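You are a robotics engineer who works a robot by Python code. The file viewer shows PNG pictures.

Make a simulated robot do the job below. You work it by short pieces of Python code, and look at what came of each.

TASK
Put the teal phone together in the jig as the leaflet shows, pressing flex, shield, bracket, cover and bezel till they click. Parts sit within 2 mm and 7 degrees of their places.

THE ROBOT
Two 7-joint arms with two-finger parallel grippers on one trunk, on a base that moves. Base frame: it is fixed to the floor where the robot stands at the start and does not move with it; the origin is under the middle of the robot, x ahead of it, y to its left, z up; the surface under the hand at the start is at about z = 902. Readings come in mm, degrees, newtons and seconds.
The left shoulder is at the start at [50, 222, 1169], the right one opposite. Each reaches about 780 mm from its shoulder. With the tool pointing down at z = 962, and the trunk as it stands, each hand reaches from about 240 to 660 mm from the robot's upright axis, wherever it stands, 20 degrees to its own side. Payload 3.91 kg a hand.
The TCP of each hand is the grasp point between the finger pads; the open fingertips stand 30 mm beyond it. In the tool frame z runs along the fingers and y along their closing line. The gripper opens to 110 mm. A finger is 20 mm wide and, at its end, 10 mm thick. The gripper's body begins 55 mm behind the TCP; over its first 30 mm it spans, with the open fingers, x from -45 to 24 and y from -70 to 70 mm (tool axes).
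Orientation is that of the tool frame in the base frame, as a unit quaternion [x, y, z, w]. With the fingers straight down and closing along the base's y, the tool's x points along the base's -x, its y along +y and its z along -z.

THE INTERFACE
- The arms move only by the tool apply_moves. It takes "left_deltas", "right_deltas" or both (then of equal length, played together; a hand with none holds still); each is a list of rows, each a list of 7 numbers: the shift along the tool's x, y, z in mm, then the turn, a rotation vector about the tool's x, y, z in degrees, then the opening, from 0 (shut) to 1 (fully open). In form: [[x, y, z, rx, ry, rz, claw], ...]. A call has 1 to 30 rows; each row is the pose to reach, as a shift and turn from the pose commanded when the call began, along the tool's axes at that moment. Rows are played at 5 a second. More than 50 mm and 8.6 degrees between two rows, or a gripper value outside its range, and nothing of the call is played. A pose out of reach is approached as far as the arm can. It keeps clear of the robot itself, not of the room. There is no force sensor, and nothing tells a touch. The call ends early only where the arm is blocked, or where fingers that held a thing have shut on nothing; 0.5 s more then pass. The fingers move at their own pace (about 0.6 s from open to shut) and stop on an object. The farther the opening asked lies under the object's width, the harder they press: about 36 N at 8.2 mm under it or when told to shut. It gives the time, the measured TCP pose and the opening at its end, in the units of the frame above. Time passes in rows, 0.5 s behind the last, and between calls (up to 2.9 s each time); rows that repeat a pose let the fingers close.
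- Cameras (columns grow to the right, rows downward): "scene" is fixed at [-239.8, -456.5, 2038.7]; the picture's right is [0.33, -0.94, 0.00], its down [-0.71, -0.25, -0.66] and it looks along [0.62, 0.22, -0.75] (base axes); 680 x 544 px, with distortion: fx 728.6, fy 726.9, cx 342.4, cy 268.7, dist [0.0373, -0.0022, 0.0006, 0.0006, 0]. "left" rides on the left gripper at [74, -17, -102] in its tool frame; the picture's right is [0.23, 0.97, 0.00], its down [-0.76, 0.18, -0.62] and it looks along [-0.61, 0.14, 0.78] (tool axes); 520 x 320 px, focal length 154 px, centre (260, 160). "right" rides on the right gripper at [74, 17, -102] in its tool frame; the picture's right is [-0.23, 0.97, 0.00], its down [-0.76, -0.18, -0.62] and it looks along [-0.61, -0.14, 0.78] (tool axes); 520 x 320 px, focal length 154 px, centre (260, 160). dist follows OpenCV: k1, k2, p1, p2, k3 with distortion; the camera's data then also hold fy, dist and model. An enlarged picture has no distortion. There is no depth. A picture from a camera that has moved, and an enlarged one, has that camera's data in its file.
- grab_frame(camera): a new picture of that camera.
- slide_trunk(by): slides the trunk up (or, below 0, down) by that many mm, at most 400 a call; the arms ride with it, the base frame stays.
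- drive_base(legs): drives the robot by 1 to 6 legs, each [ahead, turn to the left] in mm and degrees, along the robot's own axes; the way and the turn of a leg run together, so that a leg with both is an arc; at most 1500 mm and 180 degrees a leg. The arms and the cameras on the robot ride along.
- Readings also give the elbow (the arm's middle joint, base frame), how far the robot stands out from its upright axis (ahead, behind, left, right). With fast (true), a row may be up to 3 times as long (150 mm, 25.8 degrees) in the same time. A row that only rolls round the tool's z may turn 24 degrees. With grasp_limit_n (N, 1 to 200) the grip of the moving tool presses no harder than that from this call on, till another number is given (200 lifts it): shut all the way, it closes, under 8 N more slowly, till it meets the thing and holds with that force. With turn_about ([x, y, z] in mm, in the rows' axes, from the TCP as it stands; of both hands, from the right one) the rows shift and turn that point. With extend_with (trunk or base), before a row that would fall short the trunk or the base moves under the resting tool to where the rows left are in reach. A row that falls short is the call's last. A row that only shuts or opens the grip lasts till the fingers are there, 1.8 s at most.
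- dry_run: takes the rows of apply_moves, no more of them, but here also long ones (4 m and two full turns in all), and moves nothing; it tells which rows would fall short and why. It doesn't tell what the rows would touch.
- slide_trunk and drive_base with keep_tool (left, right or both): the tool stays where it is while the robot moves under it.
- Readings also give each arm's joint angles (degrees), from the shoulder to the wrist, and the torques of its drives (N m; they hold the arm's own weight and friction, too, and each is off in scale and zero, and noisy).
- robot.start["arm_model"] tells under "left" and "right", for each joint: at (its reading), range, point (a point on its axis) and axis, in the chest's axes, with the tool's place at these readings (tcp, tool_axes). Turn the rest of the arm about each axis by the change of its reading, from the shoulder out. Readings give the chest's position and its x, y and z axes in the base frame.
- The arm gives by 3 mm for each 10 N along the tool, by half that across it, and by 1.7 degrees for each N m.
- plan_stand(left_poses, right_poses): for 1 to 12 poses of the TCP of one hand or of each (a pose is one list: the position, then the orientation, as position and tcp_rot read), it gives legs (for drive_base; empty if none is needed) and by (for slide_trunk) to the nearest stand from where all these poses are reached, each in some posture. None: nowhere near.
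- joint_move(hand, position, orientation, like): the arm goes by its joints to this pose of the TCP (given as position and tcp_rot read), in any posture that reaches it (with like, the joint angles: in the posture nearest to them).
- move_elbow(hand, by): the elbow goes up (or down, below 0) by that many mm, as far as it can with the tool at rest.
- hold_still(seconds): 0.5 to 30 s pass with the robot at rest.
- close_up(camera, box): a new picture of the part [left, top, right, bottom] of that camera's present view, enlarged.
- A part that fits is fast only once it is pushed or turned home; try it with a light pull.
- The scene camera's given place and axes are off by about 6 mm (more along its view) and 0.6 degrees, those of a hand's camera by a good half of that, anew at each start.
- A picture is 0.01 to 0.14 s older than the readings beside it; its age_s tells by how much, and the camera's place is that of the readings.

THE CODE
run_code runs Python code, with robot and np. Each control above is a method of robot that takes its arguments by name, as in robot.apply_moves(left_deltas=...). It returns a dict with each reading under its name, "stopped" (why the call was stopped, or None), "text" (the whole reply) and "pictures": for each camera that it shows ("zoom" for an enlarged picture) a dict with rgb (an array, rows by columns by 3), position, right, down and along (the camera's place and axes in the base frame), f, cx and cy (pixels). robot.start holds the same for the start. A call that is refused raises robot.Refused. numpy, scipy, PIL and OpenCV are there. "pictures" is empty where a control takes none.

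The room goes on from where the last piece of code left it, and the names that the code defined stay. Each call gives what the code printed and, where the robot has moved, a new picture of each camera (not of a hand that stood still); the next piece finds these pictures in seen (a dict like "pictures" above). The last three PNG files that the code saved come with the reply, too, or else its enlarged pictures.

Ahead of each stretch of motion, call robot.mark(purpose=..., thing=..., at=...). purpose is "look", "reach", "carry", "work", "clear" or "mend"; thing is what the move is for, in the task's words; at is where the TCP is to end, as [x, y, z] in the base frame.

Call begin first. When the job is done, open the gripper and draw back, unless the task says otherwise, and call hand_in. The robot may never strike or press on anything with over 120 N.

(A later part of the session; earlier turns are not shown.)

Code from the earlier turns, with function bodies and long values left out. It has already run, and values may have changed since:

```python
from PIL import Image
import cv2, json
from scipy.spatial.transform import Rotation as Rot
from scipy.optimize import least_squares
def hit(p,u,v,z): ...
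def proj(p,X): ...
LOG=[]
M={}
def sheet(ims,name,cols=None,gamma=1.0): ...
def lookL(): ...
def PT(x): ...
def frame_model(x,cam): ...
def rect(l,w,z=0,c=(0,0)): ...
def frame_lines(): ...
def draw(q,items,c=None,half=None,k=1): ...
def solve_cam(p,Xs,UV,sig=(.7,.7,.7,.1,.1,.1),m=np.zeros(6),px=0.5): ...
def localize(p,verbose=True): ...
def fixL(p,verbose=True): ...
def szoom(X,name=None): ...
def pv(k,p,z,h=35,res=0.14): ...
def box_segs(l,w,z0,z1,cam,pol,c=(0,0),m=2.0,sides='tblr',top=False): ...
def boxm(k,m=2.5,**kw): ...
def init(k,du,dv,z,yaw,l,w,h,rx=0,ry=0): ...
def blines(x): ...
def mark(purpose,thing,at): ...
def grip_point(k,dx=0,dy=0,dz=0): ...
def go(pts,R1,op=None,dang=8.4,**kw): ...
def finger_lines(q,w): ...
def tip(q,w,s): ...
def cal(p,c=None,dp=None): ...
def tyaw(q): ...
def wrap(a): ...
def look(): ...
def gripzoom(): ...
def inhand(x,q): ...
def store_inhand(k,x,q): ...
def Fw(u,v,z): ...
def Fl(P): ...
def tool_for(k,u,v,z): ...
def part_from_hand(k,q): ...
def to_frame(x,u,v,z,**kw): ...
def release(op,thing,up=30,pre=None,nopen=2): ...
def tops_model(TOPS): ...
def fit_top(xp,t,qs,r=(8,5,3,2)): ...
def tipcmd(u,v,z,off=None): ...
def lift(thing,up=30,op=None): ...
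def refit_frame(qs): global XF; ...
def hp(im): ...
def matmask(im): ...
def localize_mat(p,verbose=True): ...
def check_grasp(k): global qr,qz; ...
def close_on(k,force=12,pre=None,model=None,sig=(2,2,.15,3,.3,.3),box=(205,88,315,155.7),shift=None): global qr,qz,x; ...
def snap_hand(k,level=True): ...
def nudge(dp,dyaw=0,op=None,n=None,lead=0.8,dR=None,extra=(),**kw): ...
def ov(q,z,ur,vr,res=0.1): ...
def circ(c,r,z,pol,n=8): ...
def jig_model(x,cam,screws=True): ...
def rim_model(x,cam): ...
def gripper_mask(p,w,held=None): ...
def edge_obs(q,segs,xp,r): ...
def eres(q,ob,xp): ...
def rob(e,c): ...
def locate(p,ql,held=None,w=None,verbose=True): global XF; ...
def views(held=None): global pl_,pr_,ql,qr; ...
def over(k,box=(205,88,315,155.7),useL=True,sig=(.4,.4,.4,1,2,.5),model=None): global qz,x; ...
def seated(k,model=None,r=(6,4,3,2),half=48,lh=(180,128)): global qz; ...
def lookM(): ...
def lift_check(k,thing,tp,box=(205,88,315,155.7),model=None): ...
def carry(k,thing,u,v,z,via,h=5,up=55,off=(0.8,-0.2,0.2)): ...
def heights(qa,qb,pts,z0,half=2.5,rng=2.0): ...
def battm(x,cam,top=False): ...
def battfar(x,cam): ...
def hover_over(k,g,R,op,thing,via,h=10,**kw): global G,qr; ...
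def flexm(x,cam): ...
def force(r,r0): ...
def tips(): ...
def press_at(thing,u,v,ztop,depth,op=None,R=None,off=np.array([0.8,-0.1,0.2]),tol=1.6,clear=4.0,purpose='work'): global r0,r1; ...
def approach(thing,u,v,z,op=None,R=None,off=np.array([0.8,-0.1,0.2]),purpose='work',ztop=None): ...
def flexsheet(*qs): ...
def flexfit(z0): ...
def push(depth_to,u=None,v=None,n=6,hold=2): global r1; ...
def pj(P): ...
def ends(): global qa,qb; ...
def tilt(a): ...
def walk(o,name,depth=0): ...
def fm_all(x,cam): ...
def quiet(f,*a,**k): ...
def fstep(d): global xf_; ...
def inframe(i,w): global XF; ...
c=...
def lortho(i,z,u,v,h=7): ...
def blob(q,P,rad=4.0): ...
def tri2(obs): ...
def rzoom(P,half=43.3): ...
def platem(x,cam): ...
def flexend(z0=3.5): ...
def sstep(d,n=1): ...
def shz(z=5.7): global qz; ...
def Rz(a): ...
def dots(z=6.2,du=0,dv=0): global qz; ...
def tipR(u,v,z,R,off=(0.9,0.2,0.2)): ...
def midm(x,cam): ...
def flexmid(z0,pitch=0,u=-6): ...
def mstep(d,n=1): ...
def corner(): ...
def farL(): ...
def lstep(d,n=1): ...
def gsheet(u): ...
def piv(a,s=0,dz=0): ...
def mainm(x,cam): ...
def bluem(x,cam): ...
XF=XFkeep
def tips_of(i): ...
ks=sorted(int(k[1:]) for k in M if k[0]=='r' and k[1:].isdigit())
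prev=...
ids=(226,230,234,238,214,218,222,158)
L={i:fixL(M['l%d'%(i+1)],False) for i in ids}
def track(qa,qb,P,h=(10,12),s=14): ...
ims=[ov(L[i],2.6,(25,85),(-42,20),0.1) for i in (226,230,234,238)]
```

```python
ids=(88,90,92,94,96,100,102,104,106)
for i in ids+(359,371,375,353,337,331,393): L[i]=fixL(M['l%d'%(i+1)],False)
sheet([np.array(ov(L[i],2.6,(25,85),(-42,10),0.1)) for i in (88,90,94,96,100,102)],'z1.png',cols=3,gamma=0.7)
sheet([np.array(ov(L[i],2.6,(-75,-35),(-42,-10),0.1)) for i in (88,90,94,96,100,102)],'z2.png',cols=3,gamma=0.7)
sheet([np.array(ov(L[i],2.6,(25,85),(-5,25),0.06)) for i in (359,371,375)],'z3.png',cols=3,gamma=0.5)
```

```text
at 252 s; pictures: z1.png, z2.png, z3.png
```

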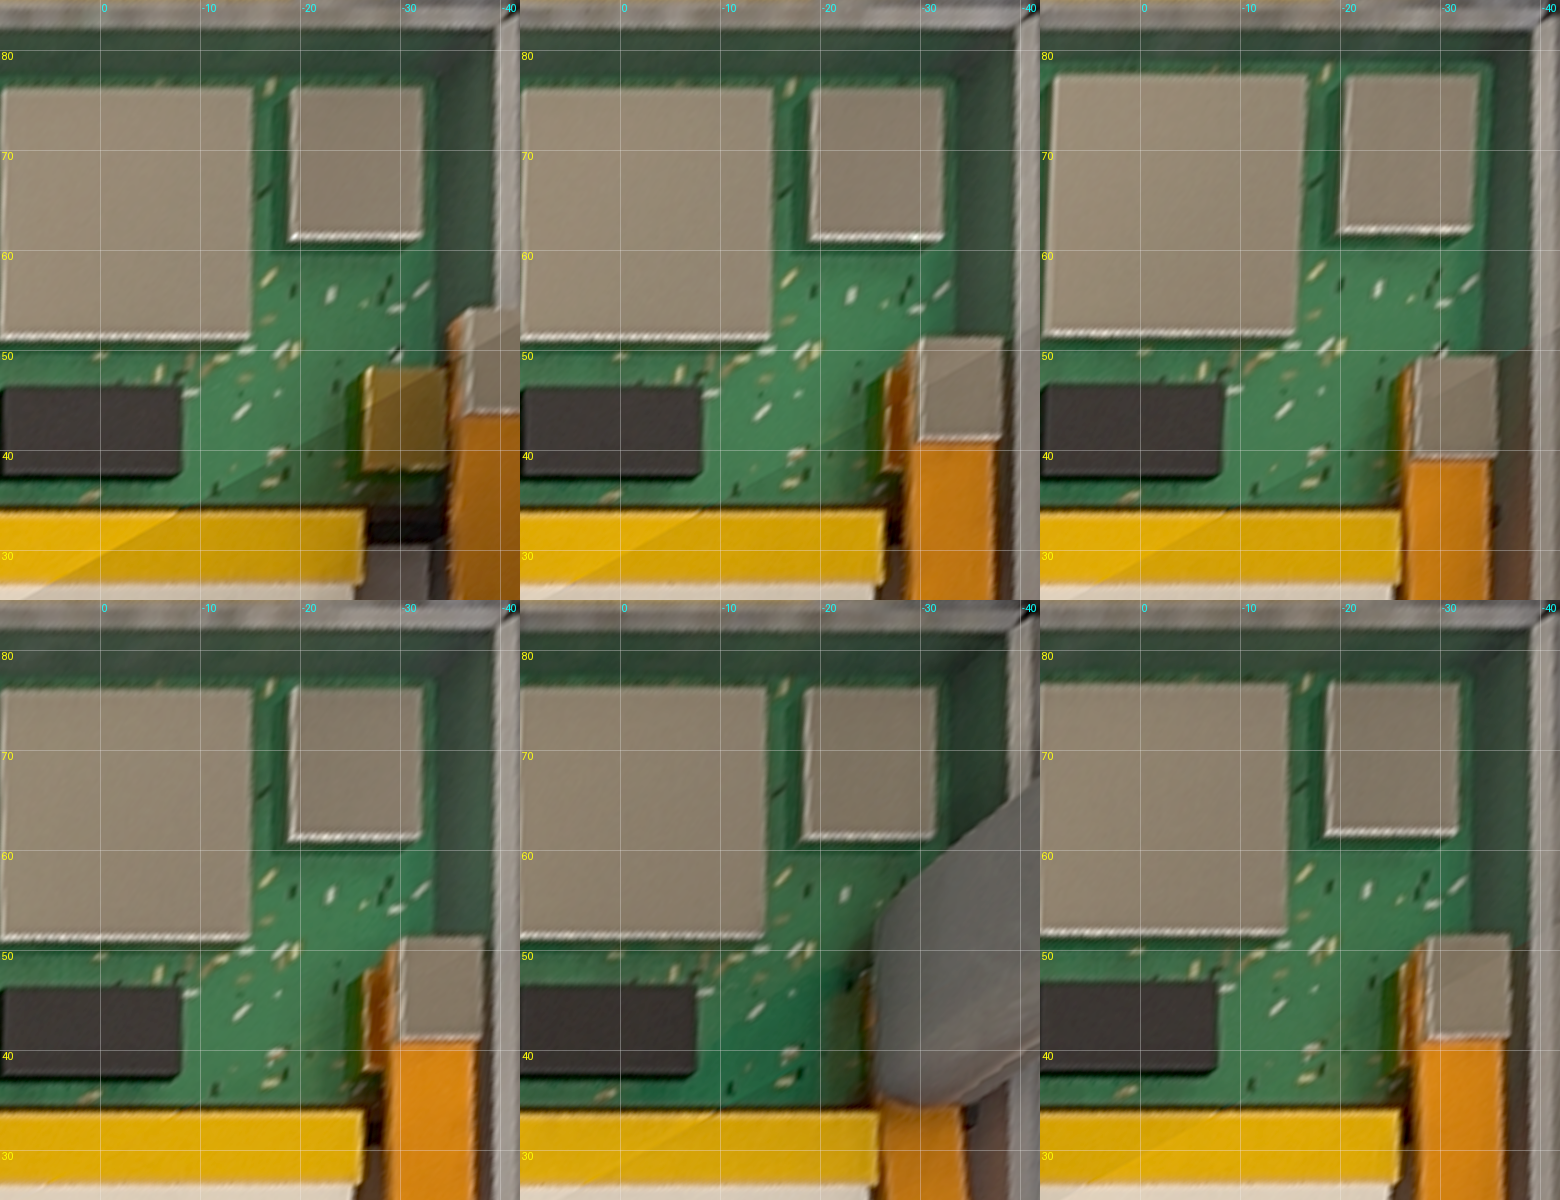

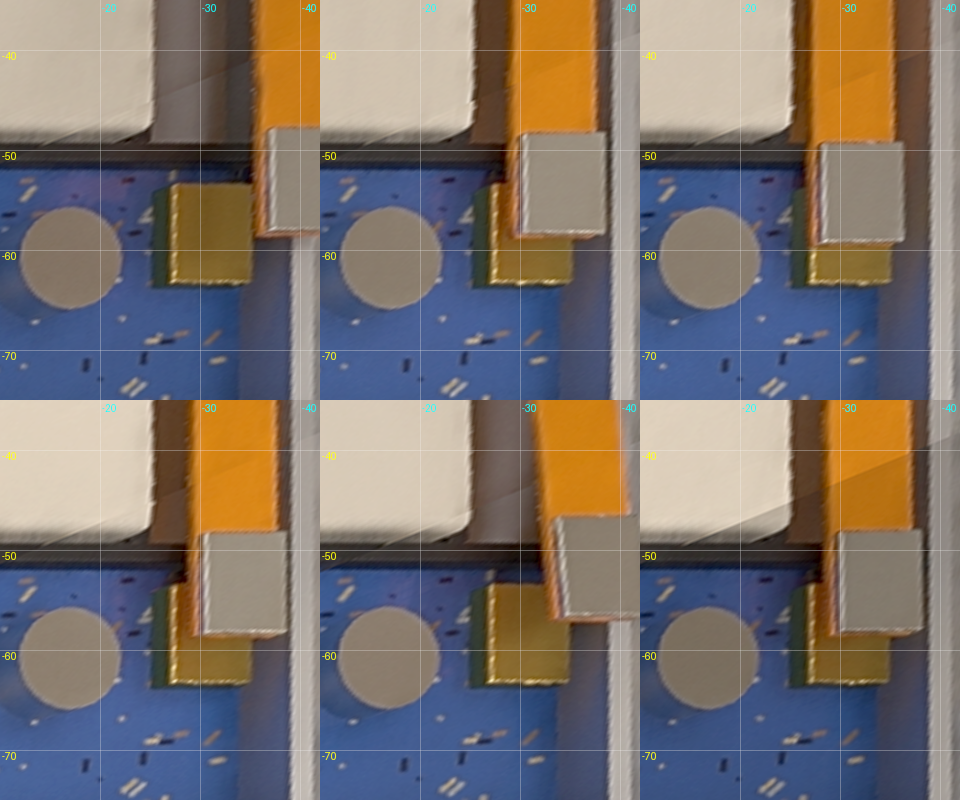

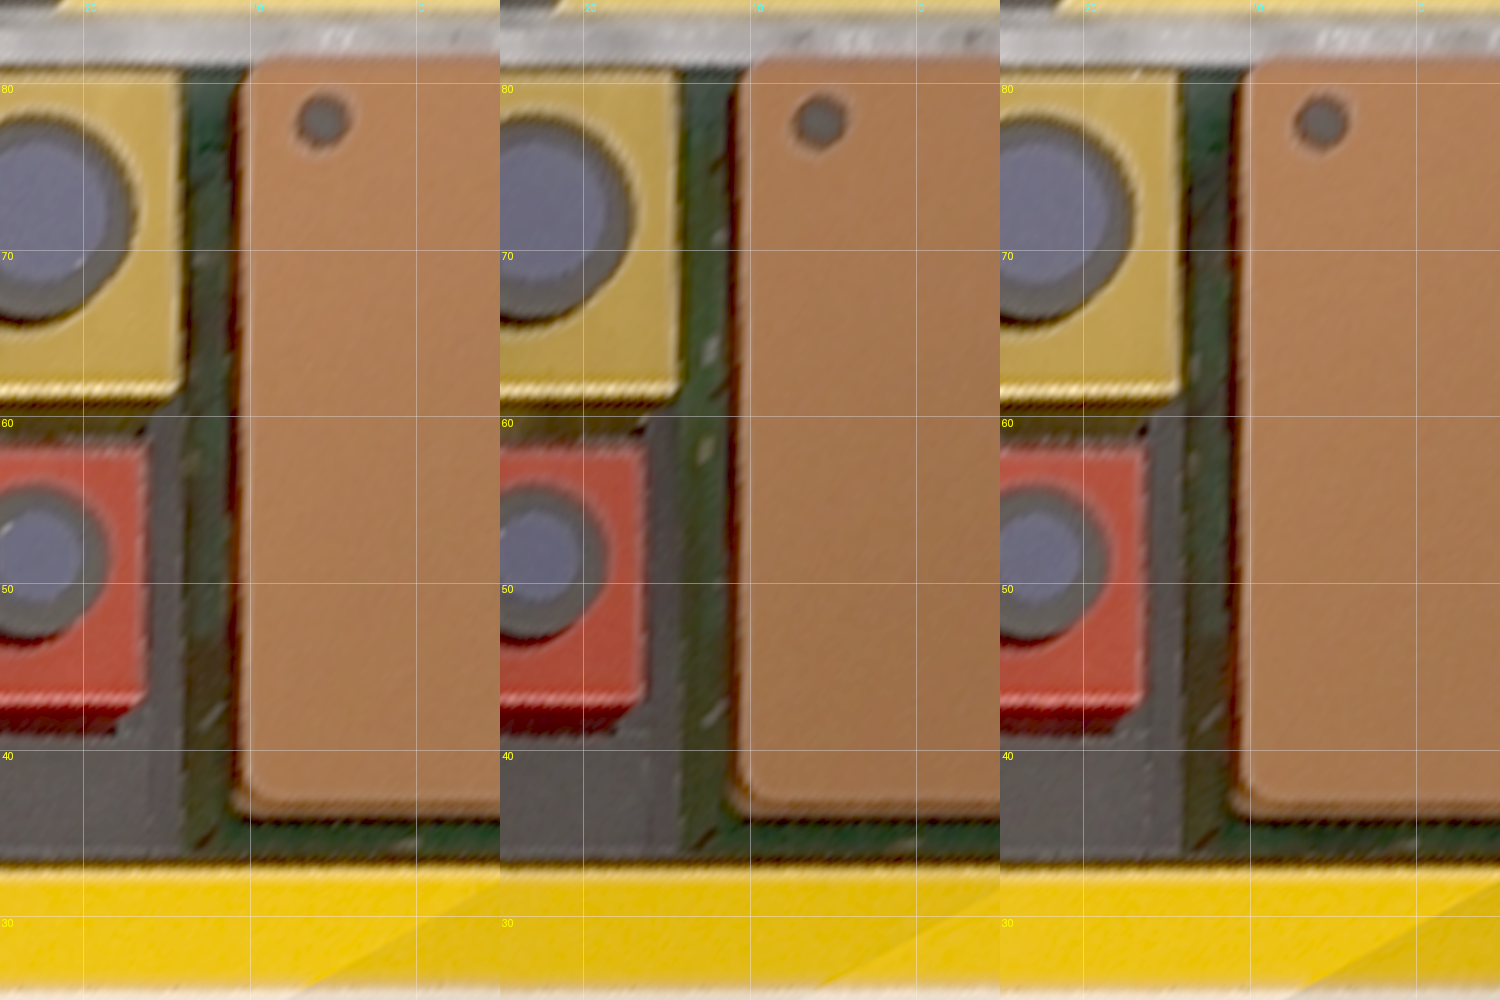

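```python
for i in (383,385,387,389,391,393,299,307,309,311): L[i]=fixL(M['l%d'%(i+1)],False)
for i in (383,385,387,389,391,393,299,307,309,311):
    out=[]
    for v in (9.2,-10.8,-30.8):
        b=blob(L[i],Fw(74.5,v,5.2)); out.append(None if b is None else np.round(Fl(hit(L[i],*b,XF[2]+5.2))[:2],2))
    print(i,out,'batt',np.round(track(L[383],L[i],Fw(10,10,4.5)),2),'nearcorner',np.round(track(L[383],L[i],Fw(35,13,5.2),h=(6,7)),2))
sheet([draw(L[i],[],Fw(10,-20,4),(130,330),1.5) for i in (383,385,389,393)],'z1.png',gamma=0.8)
sheet([np.array(ov(L[i],5.2,(25,85),(-42,20),0.08)) for i in (385,389)],'z2.png',cols=2,gamma=0.6)
print(Fl(L[383]['position']))
for j in (150,151,152): print(j,force(LOG[j][3],LOG[149][3]))
```

```text
383 [array([74.5,  8.9]), array([ 74.54, -11.13]), array([ 74.6, -31.2])] batt [-0.02 -0.01] nearcorner [-0.    0.03]
385 [array([74.54,  8.93]), array([ 74.58, -11.13]), array([ 74.64, -31.21])] batt [nan nan] nearcorner [0.   0.01]
387 [array([74.47,  8.87]), array([ 74.5 , -11.15]), array([ 74.64, -31.23])] batt [nan nan] nearcorner [-0.05  0.04]
389 [array([74.47,  8.87]), array([ 74.51, -11.15]), array([ 74.62, -31.24])] batt [nan nan] nearcorner [-0.05  0.06]
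391 [array([74.5 ,  8.88]), array([ 74.53, -11.18]), array([ 74.64, -31.26])] batt [nan nan] nearcorner [-0.02 -0.11]
393 [array([74.5 ,  8.88]), array([ 74.54, -11.18]), array([ 74.64, -31.26])] batt [nan nan] nearcorner [-0.02 -0.1 ]
299 [array([74.29,  8.86]), None, None] batt [nan nan] nearcorner [-0.22 -0.68]
307 [array([74.31,  9.05]), None, None] batt [nan nan] nearcorner [ 0.18 -0.78]
309 [array([74.32,  9.04]), None, None] batt [nan nan] nearcorner [ 0.17 -0.74]
311 [array([74.48,  8.82]), None, None] batt [nan nan] nearcorner [-0.05 -0.31]
[-144.16  225.05  179.83]
150 [ 1.03 -0.73  0.35]
151 [-0.07 -1.95  1.97]
152 [ 0.38 -2.25  1.52]
at 252 s; pictures: z1.png, z2.png
```

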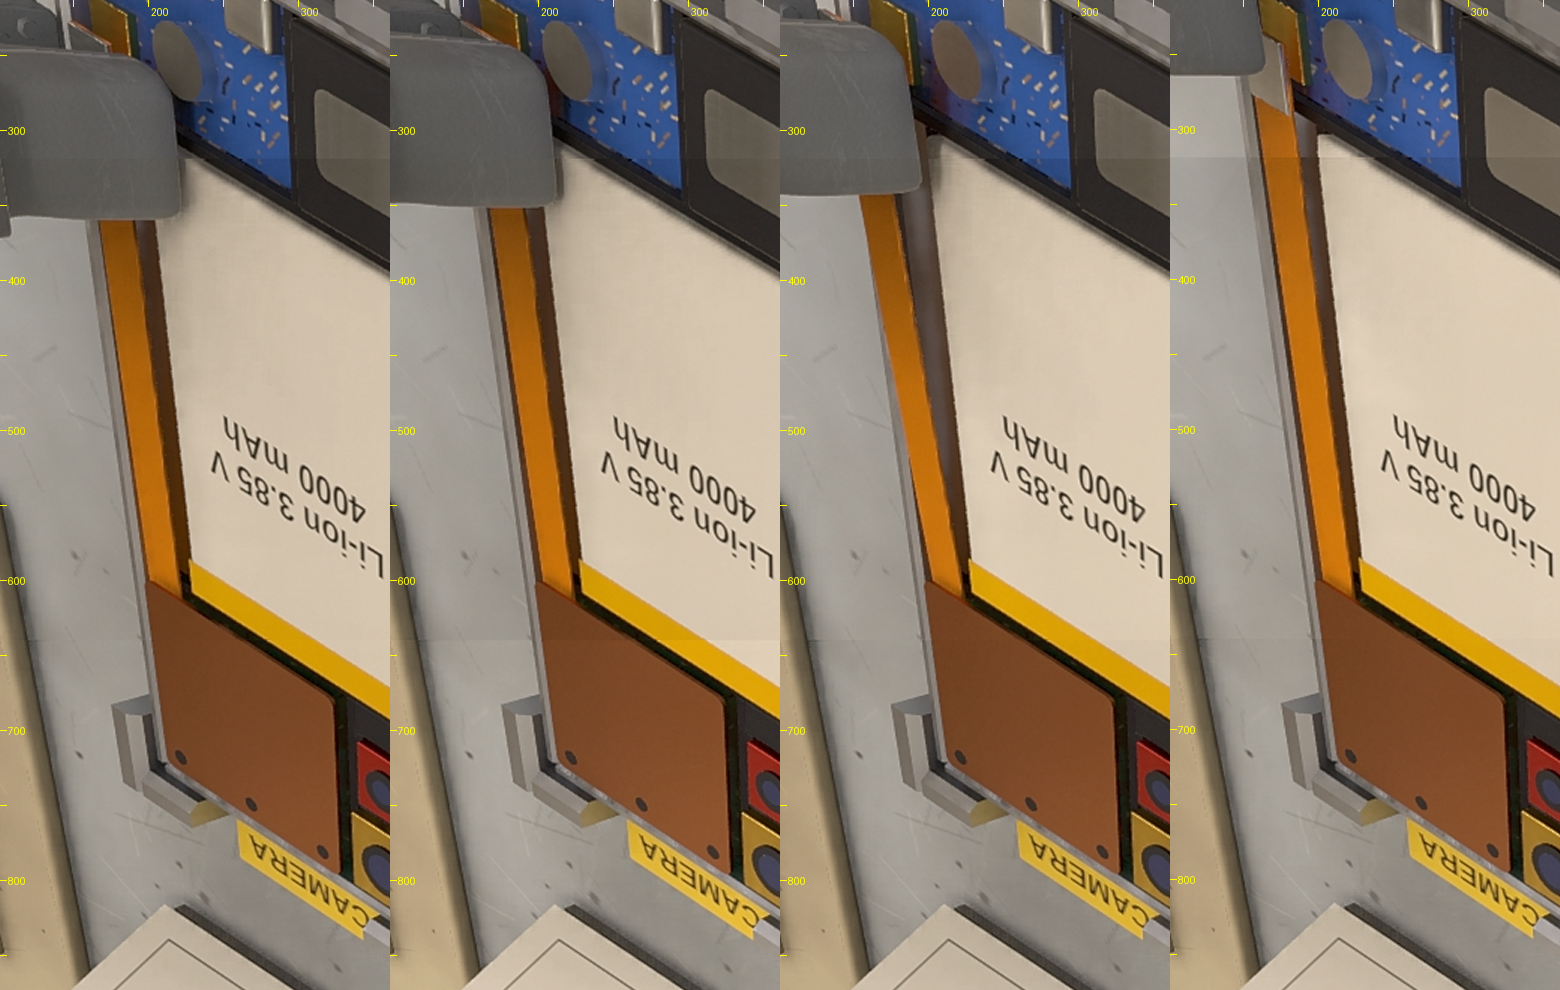

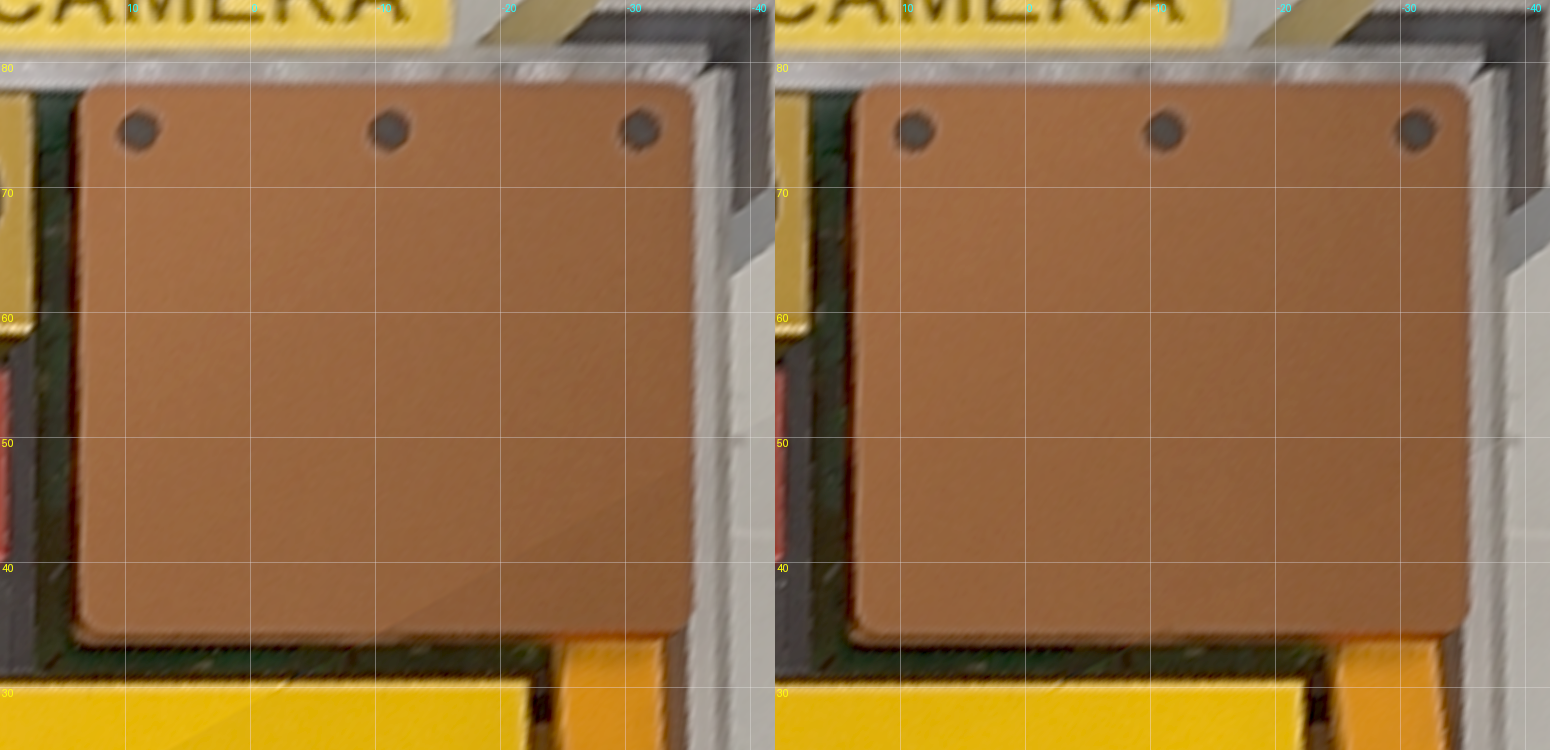

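```python
free=(90,92,96,98,102,106,110,112,150,156,160,164,182,184,206,214,222,226,238)
for i in free+(122,170,138,174,178,154,194,210,108,104,120,168): 
    if i not in L: L[i]=fixL(M['l%d'%(i+1)],False)
def omap(q,z,ur,vr,res=0.1):
    uu,vv=np.meshgrid(np.arange(ur[1],ur[0],-res),np.arange(vr[1],vr[0],-res),indexing='ij')
    R,t=PT(XF); P=np.stack([uu,vv,np.full_like(uu,z)],-1).reshape(-1,3)@R.T+t; uv=proj(q,P).reshape(*uu.shape,2).astype(np.float32)
    return cv2.remap(q['rgb'],uv[...,0],uv[...,1],cv2.INTER_CUBIC)
def otrack(qa,qb,c,z,h=(3,3),s=4,thr=0.8):
    a=omap(qa,z,(c[0]-h[0],c[0]+h[0]),(c[1]-h[1],c[1]+h[1])).astype(np.float32); b=omap(qb,z,(c[0]-h[0]-s,c[0]+h[0]+s),(c[1]-h[1]-s,c[1]+h[1]+s)).astype(np.float32)
    m=cv2.matchTemplate(b,a,cv2.TM_CCOEFF_NORMED); j,i=np.unravel_index(m.argmax(),m.shape)
    if m.max()<thr or not(0<i<m.shape[1]-1 and 0<j<m.shape[0]-1): return np.array([np.nan]*2)
    di=0.5*(m[j,i-1]-m[j,i+1])/(m[j,i-1]-2*m[j,i]+m[j,i+1]); dj=0.5*(m[j-1,i]-m[j+1,i])/(m[j-1,i]-2*m[j,i]+m[j+1,i])
    return np.array([s-(j+dj)*0.1,s-(i+di)*0.1])
FE=[(50.5,10),(50.5,-15),(46,-8),(37.5,-8),(46,9.5),(37.5,9.5),(61,-18),(75,-17),(74.5,10)]
camL=Fl(L[90]['position'])
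def board(i,dof=(0,1,2,3,4,5)):
    d=np.array([otrack(L[90],L[i],c,2.6,h=(2.2,2.8)) for c in FE]); ok=~np.isnan(d[:,0]); P=np.c_[np.array(FE),np.full(len(FE),2.6)][ok]; c0=np.array([56.5,-11,0])
    def f(y):
        Q=Rot.from_rotvec(y[3:],degrees=True).apply(P-c0)+c0+y[:3]; H=camL+(Q-camL)*((2.6-camL[2])/(Q[:,2]-camL[2]))[:,None]
        return np.r_[((H[:,:2]-P[:,:2]-d[ok])/0.06).ravel(),[y[k]*(0.3 if k in dof else 1000) for k in range(6)]]
    s=least_squares(f,np.zeros(6),loss='soft_l1'); return s.x,ok.sum(),np.median(np.abs(s.fun[:-6]))*0.06
for i in free:
    y,n,e=board(i,(0,1,5)); a=otrack(L[90],L[i],(41,-30.5),2.6,h=(3,2.5),thr=0.7); b=otrack(L[90],L[i],(-48,-31.5),2.6,h=(3,2.5),thr=0.7)
    pred=y[:2]+np.radians(y[5])*np.array([19.5,-62.5])
    print(i,'board',y[[0,1,5]],n,'%.2f'%e,'pad',pred,'flex ends',a,b,'centre - pad',(a+b)/2-pred)
for i in (337,359,375,393): print(i,otrack(L[90],L[i],(-48,-31.5),2.6,h=(3,2.5),thr=0.6), otrack(L[359],L[i],(-47,-33),2.6,h=(3,3.5),thr=0.6))
```

```text
90 board [-0. -0. -0.] 9 0.00 pad [-0.  0.] flex ends [-0.  0.] [-0.  0.] centre - pad [0. 0.]
92 board [-0.   -0.06  0.01] 9 0.02 pad [-0.   -0.06] flex ends [-0.   -0.02] [ 0.   -0.02] centre - pad [0.   0.04]
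96 board [-0.02  0.11  0.08] 9 0.01 pad [0.01 0.01] flex ends [ 0.02 -0.05] [ 0.01 -0.12] centre - pad [ 0.  -0.1]
98 board [-0.01  0.14  0.09] 9 0.02 pad [0.02 0.04] flex ends [nan nan] [ 0.05 -0.04] centre - pad [nan nan]
102 board [ 0.48  0.45 -0.01] 9 0.02 pad [0.48 0.47] flex ends [0.07 1.12] [0.23 0.39] centre - pad [-0.33  0.29]
106 board [0.48 0.46 0.21] 9 0.02 pad [0.56 0.23] flex ends [0.58 0.3 ] [ 0.59 -0.51] centre - pad [ 0.03 -0.34]
110 board [0.5  0.64 0.28] 9 0.02 pad [0.6  0.33] flex ends [0.56 1.09] [0.5  0.06] centre - pad [-0.06  0.24]
112 board [0.47 0.62 0.3 ] 9 0.02 pad [0.58 0.29] flex ends [0.5  1.08] [ 0.51 -0.01] centre - pad [-0.07  0.24]
150 board [ 0.45 -0.04  0.36] 9 0.02 pad [ 0.58 -0.44] flex ends [ 0.58 -0.47] [0.68 0.05] centre - pad [0.05 0.23]
156 board [0.51 0.07 0.2 ] 9 0.02 pad [ 0.57 -0.14] flex ends [ 0.52 -0.17] [1.55 0.62] centre - pad [0.46 0.37]
160 board [0.35 0.12 0.16] 9 0.02 pad [ 0.4  -0.06] flex ends [-0.24 -0.49] [2.07 0.11] centre - pad [ 0.51 -0.14]
164 board [0.37 0.11 0.18] 9 0.01 pad [ 0.44 -0.09] flex ends [-0.16 -0.34] [-0.15  0.07] centre - pad [-0.59 -0.05]
182 board [ 0.08 -0.27  0.59] 9 0.02 pad [ 0.28 -0.92] flex ends [ 0.3  -1.23] [ 0.4  -0.49] centre - pad [0.07 0.07]
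184 board [ 0.05 -0.23  0.56] 9 0.02 pad [ 0.24 -0.84] flex ends [ 0.22 -1.11] [ 3.43 -0.25] centre - pad [1.58 0.16]
206 board [-0.06 -0.27  0.64] 9 0.03 pad [ 0.16 -0.97] flex ends [-0.04 -1.26] [ 3.28 -0.49] centre - pad [1.46 0.1 ]
214 board [-0.3  -0.47  0.8 ] 9 0.03 pad [-0.02 -1.34] flex ends [-0.59 -1.91] [nan nan] centre - pad [nan nan]
222 board [-0.24 -0.14  0.59] 9 0.03 pad [-0.04 -0.78] flex ends [-0.58 -1.11] [ 0.14 -0.56] centre - pad [-0.18 -0.05]
226 board [-0.25 -0.16  0.62] 9 0.02 pad [-0.04 -0.84] flex ends [-0.54 -1.07] [-0.62 -0.71] centre - pad [-0.53 -0.05]
238 board [0.33 0.2  0.38] 9 0.03 pad [ 0.46 -0.22] flex ends [0.36 0.1 ] [ 0.34 -0.06] centre - pad [-0.12  0.24]
337 [-1.05 -0.9 ] [-0.35 -0.21]
359 [-0.59 -0.72] [-0.  0.]
375 [-0.47 -1.11] [ 0.04 -0.45]
393 [-0.39 -0.58] [0.16 0.12]
at 252 s; pictures: none, as the robot has not moved
```

```python
for i in (186,190,198,202,166,146,142,134,130,118): 
    if i not in L: L[i]=fixL(M['l%d'%(i+1)],False)
def board2(i):
    d=np.array([otrack(L[90],L[i],c,2.6,h=(2.2,2.8)) for c in FE]); ok=~np.isnan(d[:,0]); P=np.c_[np.array(FE),np.full(len(FE),2.6)][ok]; c0=np.array([34.5,-11,0])
    def f(y):
        Q=Rot.from_rotvec([0,y[3],y[2]],degrees=True).apply(P-c0)+c0+[y[0],y[1],0]; H=camL+(Q-camL)*((2.6-camL[2])/(Q[:,2]-camL[2]))[:,None]
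        return ((H[:,:2]-P[:,:2]-d[ok])/0.06).ravel()
    s=least_squares(f,np.zeros(4),loss='soft_l1'); return s.x,ok.sum(),round(np.median(np.abs(s.fun))*0.06,3)
for i,nm in ((92,'free'),(94,'c10'),(100,'mainend14'),(104,'c20'),(108,'c32'),(230,'c1'),(234,'c50'),(154,'e17'),(158,'e44'),(186,'e0'),(190,'e2'),(194,'e5'),(210,'e24'),(218,'e20'),(178,'grip press'),(170,'pulled'),(122,'lifted')):
    print(i,nm,*board2(i),'flex',otrack(L[90],L[i],(41,-30.5),2.6,h=(3,2.5),thr=0.6),otrack(L[90],L[i],(-48,-31.5),2.6,h=(3,2.5),thr=0.6),'wall',otrack(L[90],L[i],(82,-39),2.6,h=(3,3),thr=0.6))
a,b=inframe(122,107.5)
Image.fromarray(omap(L[122],1.0,(-60,85),(-45,20),0.1)).save('z1.png')
```

```text
92 free [ 0.   -0.07 -0.01  0.03] 9 0.015 flex [-0.   -0.02] [ 0.   -0.02] wall [ 0.01 -0.04]
94 c10 [ 0.    0.15 -0.01 -1.61] 9 0.028 flex [-1.73  2.37] [-0.92  2.1 ] wall [-0.09  0.29]
100 mainend14 [ 0.14  0.54 -0.07  0.09] 9 0.032 flex [nan nan] [ 1.71 -3.39] wall [-0.3   0.71]
104 c20 [ 0.33  0.57 -0.09 -1.59] 9 0.033 flex [-1.63  3.37] [-0.66  2.32] wall [-0.22  0.81]
108 c32 [ 0.85  0.63  0.14 -1.43] 9 0.037 flex [-0.82  3.12] [0.37 1.66] wall [0.15 1.2 ]
230 c1 [ 0.32 -0.13  0.58 -1.63] 9 0.024 flex [-0.84  1.42] [-0.3   1.61] wall [0.04 0.68]
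234 c50 [ 0.97  0.23  0.25 -1.29] 9 0.026 flex [-0.69  2.9 ] [0.83 2.28] wall [0.02 1.42]
154 e17 [ 0.48  0.15  0.25 -1.65] 9 0.044 flex [-1.06  2.13] [1.09 2.42] wall [-0.07  0.98]
158 e44 [ 0.81  0.04  0.05 -1.41] 8 0.032 flex [-1.06  2.4 ] [2.66 2.19] wall [0.02 1.08]
186 e0 [ 0.11 -0.48  0.58 -1.43] 9 0.013 flex [-1.36  0.18] [2.17 0.96] wall [0.14 0.69]
190 e2 [-0.18 -0.47  0.43 -1.61] 9 0.017 flex [-2.32  0.56] [1.48 1.16] wall [0.11 0.67]
194 e5 [-0.23 -0.4   0.37 -1.63] 9 0.018 flex [-2.55  1.28] [1.33 1.54] wall [0.07 0.73]
210 e24 [-0.31 -0.39  0.53 -1.54] 8 0.048 flex [-1.93  1.2 ] [3.13 1.26] wall [-0.37  0.97]
218 e20 [-0.22 -0.27  0.63 -1.61] 8 0.027 flex [-2.32  1.23] [-0.37  1.27] wall [-0.18  1.04]
178 grip press [ 0.07 -0.41  0.56 -0.27] 7 0.014 flex [-0.16 -0.42] [0.23 0.02] wall [0.01 0.61]
170 pulled [-0.11  0.07 -0.34  0.03] 9 0.019 flex [nan nan] [nan nan] wall [-0.03  0.66]
122 lifted [0.71 0.37 0.38 0.05] 9 0.025 flex [nan nan] [nan nan] wall [0.2  0.66]
at 252 s; pictures: z1.png
```

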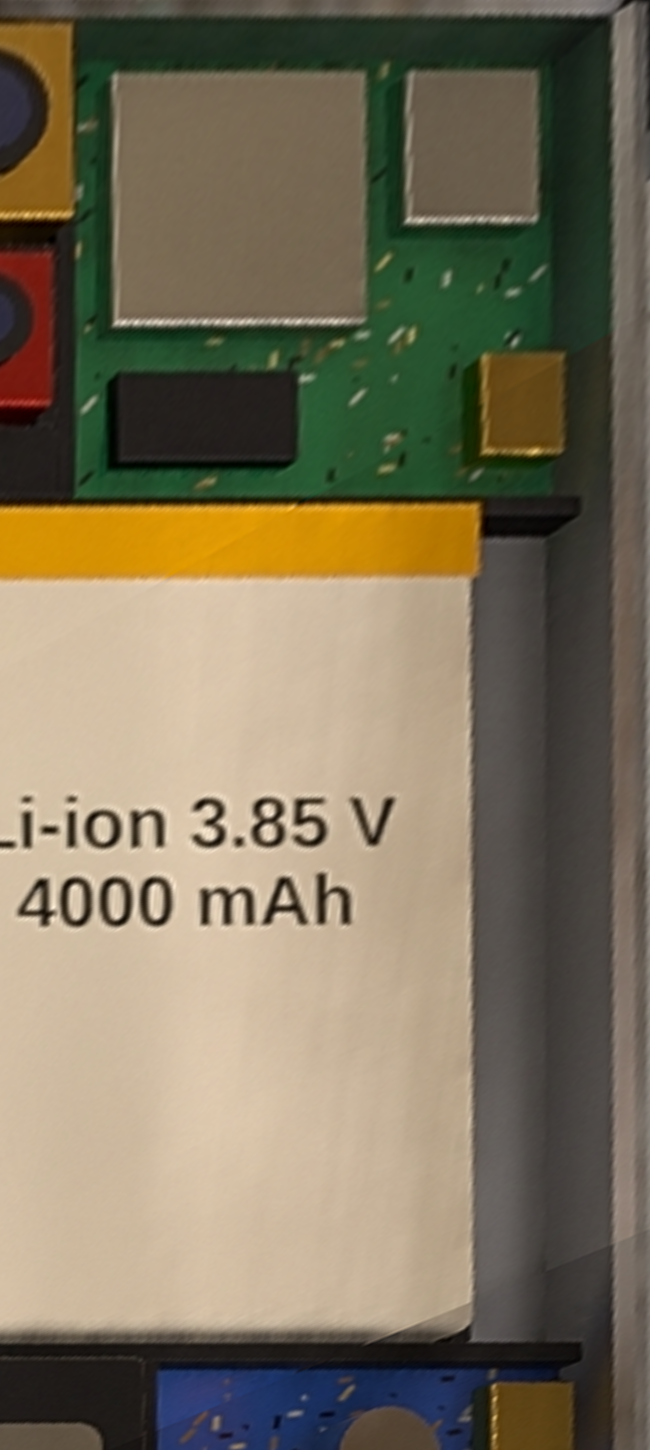

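```python
def rigid(i,ref,P,c0,h=(2.2,2.8),thr=0.8):
    P=np.array(P,float); d=np.array([otrack(L[ref],L[i],c[:2],c[2],h=h,thr=thr) for c in P]); ok=~np.isnan(d[:,0]); P=P[ok]; c0=np.array(c0,float)
    cm=Fl(L[i]['position'])
    def f(y):
        Q=Rot.from_rotvec(y[3:],degrees=True).apply(P-c0)+c0+y[:3]; H=cm+(Q-cm)*((P[:,2]-cm[2])/(Q[:,2]-cm[2]))[:,None]
        return np.r_[((H[:,:2]-P[:,:2]-d[ok])/0.04).ravel(),y[:3]/[1,1,0.5],y[3:]/3]
    s=least_squares(f,np.zeros(6),loss='soft_l1'); sd=np.sqrt(np.diag(np.linalg.inv(s.jac.T@s.jac))); return s.x,sd,ok.sum()
FB=[(*c,2.5) for c in FE+[(61,-31.5),(75,-31),(75,-14.5),(75,-19.5)]]+[(53.5,-21,1),(53,-28,1),(42,-12.5,1),(37.5,-15.5,1),(48,-16,1),(55.5,-15,1)]
FF=[(78,-36,5.4),(78,36,5.4),(-78,-36,5.4),(69,26,4.6),(49,26,4.6),(60,17,4.6),(42,19,4.6),(30,34,4.5),(-49,34,4.5),(-56,10,4),(-60,-16,3),(-62.5,-27,2.5),(-70,-4,3)]
for ref,i,nm in ((92,94,'c10'),(102,104,'c20'),(106,108,'c32'),(226,230,'c1'),(226,234,'c50'),(150,154,'e17'),(156,158,'e44'),(184,194,'e5'),(206,210,'e24'),(214,218,'e20'),(98,100,'m14')):
    b=rigid(i,ref,FB,(34.5,-30.5,0)); f_=rigid(i,ref,FF,(34.5,-30.5,0),h=(4,4))
    print(nm,'board',b[0],b[2],'frame',f_[0],f_[2])
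print(b[1],f_[1])
for j,j0 in ((61,60),(66,65),(68,67),(107,106),(85,84),(131,126),(146,144)): print(j,force(LOG[j][3],LOG[j0][3]), np.round(np.array(LOG[j][3]['right_position'])-LOG[j][1],1))
```

```text
c10 board [-0.01  0.24 -0.04  0.09 -1.7  -0.01] 19 frame [-0.04  0.24 -0.02  0.05  0.04  0.01] 13
c20 board [-0.   -0.05 -0.24  0.22 -1.72  0.06] 18 frame [-0.03 -0.04 -0.18  0.1   0.06 -0.01] 13
c32 board [ 0.66 -0.04 -0.4   0.27 -1.7   0.13] 19 frame [ 0.95 -0.45 -0.65  0.13  0.06  0.05] 13
c1 board [ 0.35  0.48  0.17  0.01 -1.62 -0.07] 18 frame [-0.01  0.07  0.1   0.01  0.02  0.02] 13
c50 board [ 2.05 -0.42 -0.94  0.15 -1.58 -0.22] 18 frame [ 1.4  -0.84 -0.94  0.14  0.12  0.  ] 13
e17 board [ 0.02  0.32 -0.1   0.13 -1.76 -0.03] 15 frame [-0.1   0.21 -0.08  0.11 -0.   -0.02] 10
e44 board [ 0.4  -0.1  -0.24  0.2  -1.59 -0.05] 14 frame [ 0.62 -0.38 -0.45  0.16  0.12 -0.07] 11
e5 board [-0.34  0.05 -0.02  0.03 -1.7  -0.19] 18 frame [-0.21  0.23  0.11  0.07  0.01 -0.01] 11
e24 board [-0.3   0.17 -0.07  0.17 -1.69  0.  ] 17 frame [-0.09 -0.1  -0.27  0.17  0.04 -0.01] 12
e20 board [-0.06  0.58  0.02  0.11 -1.67 -0.08] 17 frame [ 0.07  0.39 -0.12  0.1   0.03 -0.1 ] 11
m14 board [ 0.57 -0.06 -0.49  0.19 -0.05 -0.01] 19 frame [ 0.05  0.13 -0.2   0.1   0.07  0.05] 13
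[0.21 0.25 0.19 0.04 0.04 0.04] [0.04 0.05 0.04 0.02 0.02 0.02]
61 [  0.6    1.05 -12.61] [ 0.5 -0.5  5.4]
66 [ -0.38  -0.44 -20.58] [ 0.2  0.2 11.2]
68 [  0.56   4.04 -35.04] [ 0.2 -0.  16.8]
107 [  0.49   6.42 -49.54] [ 1.1  1.6 26.6]
85 [  1.14   6.48 -45.63] [ 0.9  1.6 22.3]
131 [  0.66   2.3  -14.37] [0.9 0.9 8.8]
146 [ -0.08  -0.42 -12.56] [1.3 0.8 7.7]
at 252 s; pictures: none, as the robot has not moved
```

```python
for i in (283,287,291,295,303,305): 
    if i not in L: L[i]=fixL(M['l%d'%(i+1)],False)
for ref,i in ((311,313),(311,309),(311,307),(311,305),(311,299),(311,295),(311,291),(311,287),(311,283),(385,389)):
    print(ref,i,'shield',*[otrack(L[ref],L[i],c,5.2,h=h,thr=0.7) for c,h in (((74.5,9),(2.6,2.6)),((35.5,12.5),(2.2,1.8)),((35.5,-34.5),(2,1.6)))],'frame',*[otrack(L[ref],L[i],c[:2],c[2],h=(3,3)) for c in ((60.5,18,4.0),(42,19,4),(79,36,5.4))])
sheet([draw(L[i],[],Fw(55,0,4),(95,130),2.05) for i in (283,287,291,295,299,305,309,311)],'z1.png',cols=4,gamma=0.7)
a,b=inframe(385,7.4); c,d=inframe(389,7.4); e,f_=inframe(393,0.2)
sheet([draw(q,[],np.array([-55,-28,4.]),(120,100),2.2) for q in (a,c,e)],'z2.png',gamma=0.7)
```

```text
Traceback (most recent call last):
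  File "code205", line 4, in <module>
    print(ref,i,'shield',*[otrack(L[ref],L[i],c,5.2,h=h,thr=0.7) for c,h in (((74.5,9),(2.6,2.6)),((35.5,12.5),(2.2,1.8)),((35.5,-34.5),(2,1.6)))],'frame',*[otrack(L[ref],L[i],c[:2],c[2],h=(3,3)) for c in ((60.5,18,4.0),(42,19,4),(79,36,5.4))])
                                         ~^^^
KeyError: 313
at 252 s; pictures: none, as the robot has not moved
```

```python
class LL(dict):
    def __missing__(s,i): s[i]=fixL(M['l%d'%(i+1)],False); return s[i]
L=LL(L)
for ref,i in ((311,313),(311,309),(311,307),(311,305),(311,299),(311,295),(311,291),(311,287),(311,283),(385,389)):
    print(ref,i,'shield',*[otrack(L[ref],L[i],c,5.2,h=h,thr=0.7) for c,h in (((74.5,9),(2.6,2.6)),((35.5,12.5),(2.2,1.8)),((35.5,-34.5),(2,1.6)))],'frame',*[otrack(L[ref],L[i],c[:2],c[2],h=(3,3)) for c in ((60.5,18,4.0),(42,19,4),(79,36,5.4))])
sheet([draw(L[i],[],Fw(55,0,4),(95,130),2.05) for i in (283,287,291,295,299,305,309,311)],'z1.png',cols=4,gamma=0.7)
XF0=XF.copy()
a,b=inframe(385,7.4); c,d=inframe(389,7.4); e,f_=inframe(393,0.2)
print(XF,XF0)
sheet([draw(q,[],np.array([-55,-28,4.]),(120,100),2.2) for q in (a,c,e)],'z2.png',gamma=0.7)
```

```text
311 313 shield [-0.01  0.02] [-0.01  0.02] [0.01 0.02] frame [-0.02  0.01] [-0.02  0.02] [-0.03  0.01]
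311 309 shield [-0.12  0.25] [0.03 0.27] [-0.06  0.27] frame [-0.1   0.23] [-0.02  0.14] [-0.1   0.22]
311 307 shield [-0.12  0.25] [0.01 0.28] [-0.06  0.26] frame [-0.1   0.23] [-0.03  0.15] [-0.11  0.22]
311 305 shield [-0.15  0.09] [-0.03  0.12] [0.01 0.08] frame [-0.12  0.01] [-0.05 -0.01] [-0.13  0.1 ]
311 299 shield [-0.15  0.02] [-0.15  0.04] [-0.07  0.09] frame [-0.11  0.04] [-0.07  0.  ] [-0.11  0.13]
311 295 shield [ 0.1 -0.1] [ 0.   -0.06] [ 0.2  -0.08] frame [ 0.1  -0.01] [ 0.05 -0.01] [0.16 0.11]
311 291 shield [ 0.61 -0.78] [ 1.   -0.62] [ 1.02 -0.97] frame [ 0.12 -0.13] [ 0.14 -0.08] [0.18 0.06]
311 287 shield [ 1.13 -1.42] [ 1.52 -1.15] [ 1.41 -1.74] frame [ 0.11 -0.16] [ 0.11 -0.11] [0.14 0.06]
311 283 shield [ 1.31 -1.62] [ 1.84 -1.52] [ 1.54 -1.89] frame [ 0.06 -0.18] [ 0.07 -0.15] [0.12 0.11]
385 389 shield [-0.06 -0.03] [ 0.   -0.01] [ 0.02 -0.06] frame [-0.04 -0.01] [-0.03 -0.08] [-0.04 -0.03]
[558.02 127.04 928.2  -19.21   0.     0.  ] [558.8  126.48 928.2  -19.1    0.     0.  ]
at 252 s; pictures: z1.png, z2.png
```

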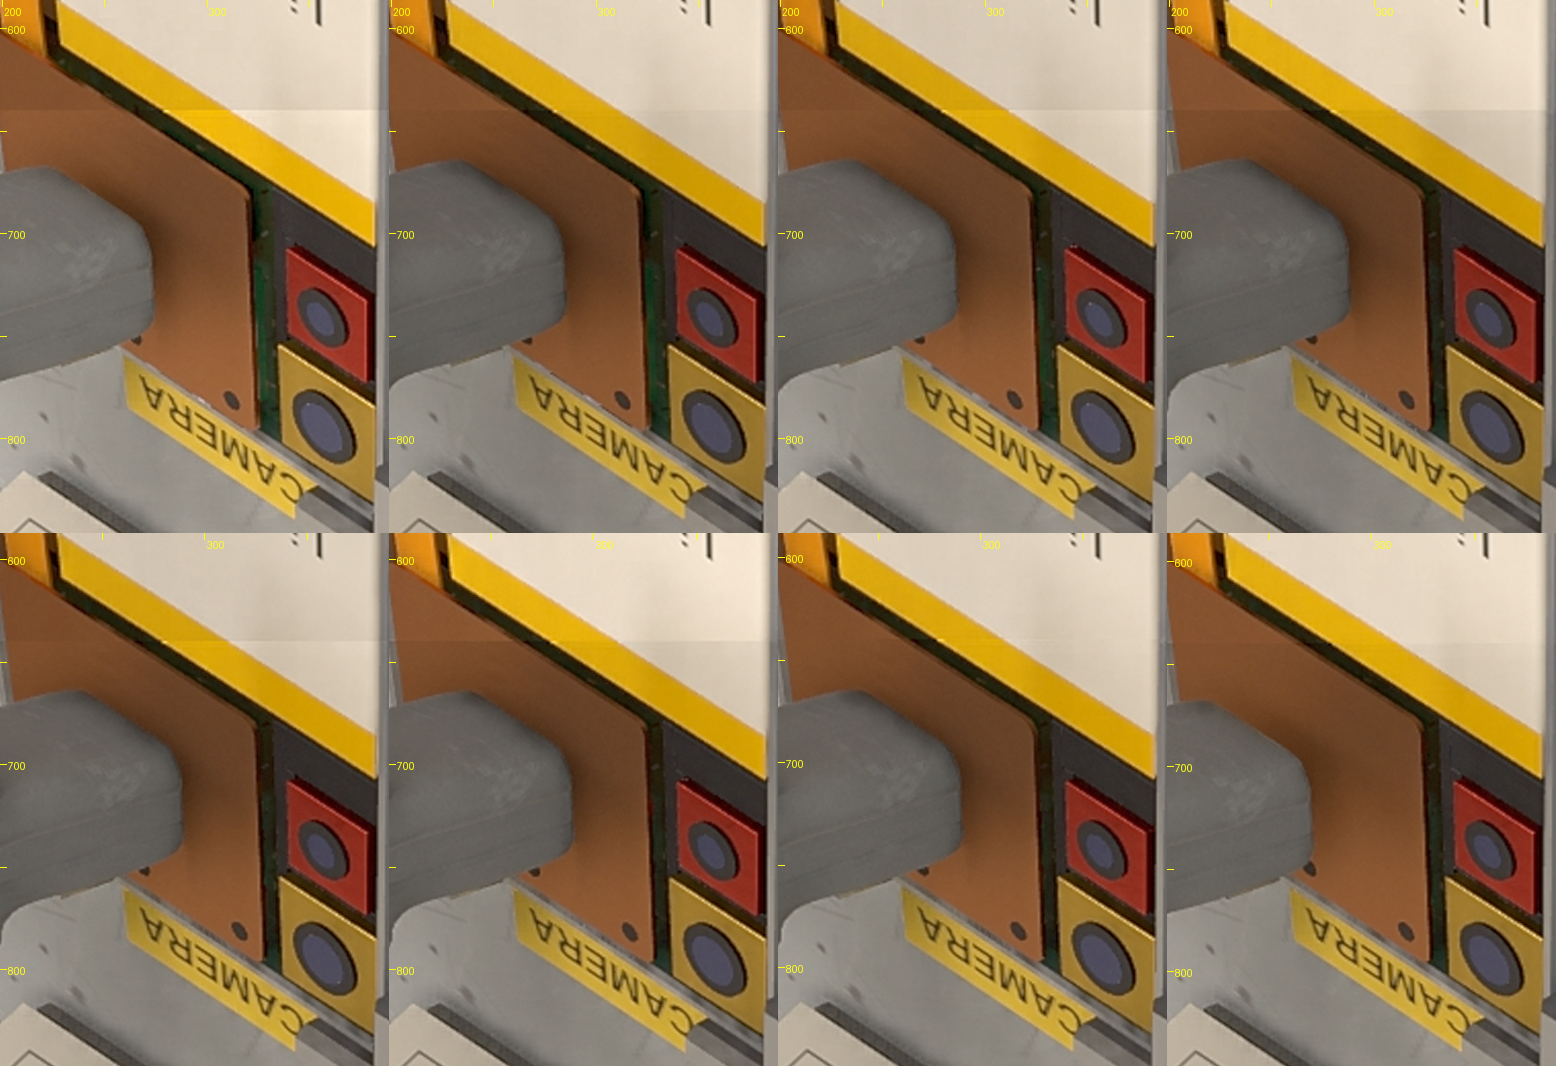

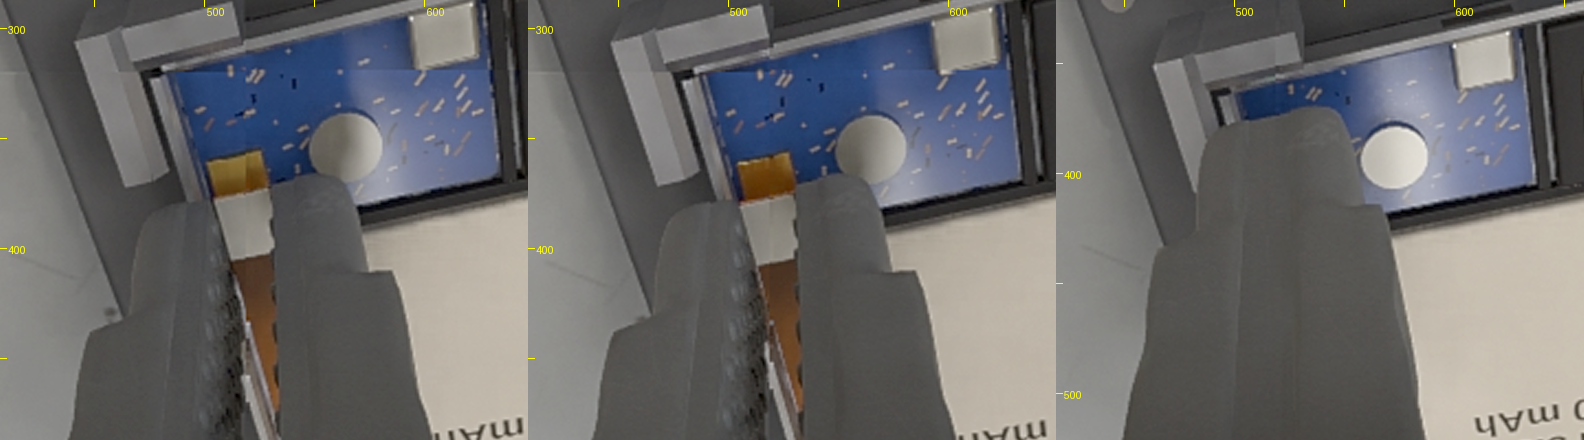

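```python
def avg(ids,z,ur,vr,res): return np.mean([omap(L[i],z,ur,vr,res).astype(float) for i in ids],0)
def boost(a,g=3.2): return np.clip(a*g,0,255).astype(np.uint8)
S=[(377,379,381,383),(385,),(387,389),(391,393),(369,371)]
sheet([boost(avg(s,1.0,(32,82),(6,18),0.05)) for s in S],'z1.png')
sheet([boost(avg(s,1.0,(32,42),(-36,18),0.04)) for s in S],'z2.png',cols=1)
print(LOG[152][3]['text'][:900])
```

```text
clock: 251.8
left_position: [562.4, 341.6, 1014.9]
left_tcp_rot: [0.094, 0.972, -0.215, -0.022]
left_gripper_width: 4.7
left_joint angles: [89.6, 73.0, -86.3, 93.0, -65.1, 90.5, -172.6]
left_joint torques: [10.88, -0.07, 6.38, 0.31, 0.44, -0.04, 0.04]
left_elbow: [298.9, 488.8, 1169.2]
right_position: [484.7, 120.9, 970.4]
right_tcp_rot: [0.171, 0.985, 0.003, -0.025]
right_gripper_width: 0.2
right_joint angles: [93.1, -7.3, -94.4, 88.1, 95.9, -84.2, 116.9]
right_joint torques: [11.11, 1.01, 5.82, 0.15, 0.08, -0.04, 0.04]
right_elbow: [510.9, -169.8, 1182.9]
right joints allow a turn about the tool's z of: [50.0, -280.0]
trunk travel left (down, up): [-411.0, 72.0]
robot x, y, heading: [164.5, -16.4, 2.6]
stands out: [480.0, 293.0, 558.0, 293.0]
chest position: [163.5, -19.3, 1168.7]
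chest axes: [[0.9991, 0.0417, 0.0001], [-0.0417, 0.9991, 0.0], [-0.0001, 0.0, 1.0]]
stopped in row 5 (righ
at 252 s; pictures: z1.png, z2.png
```

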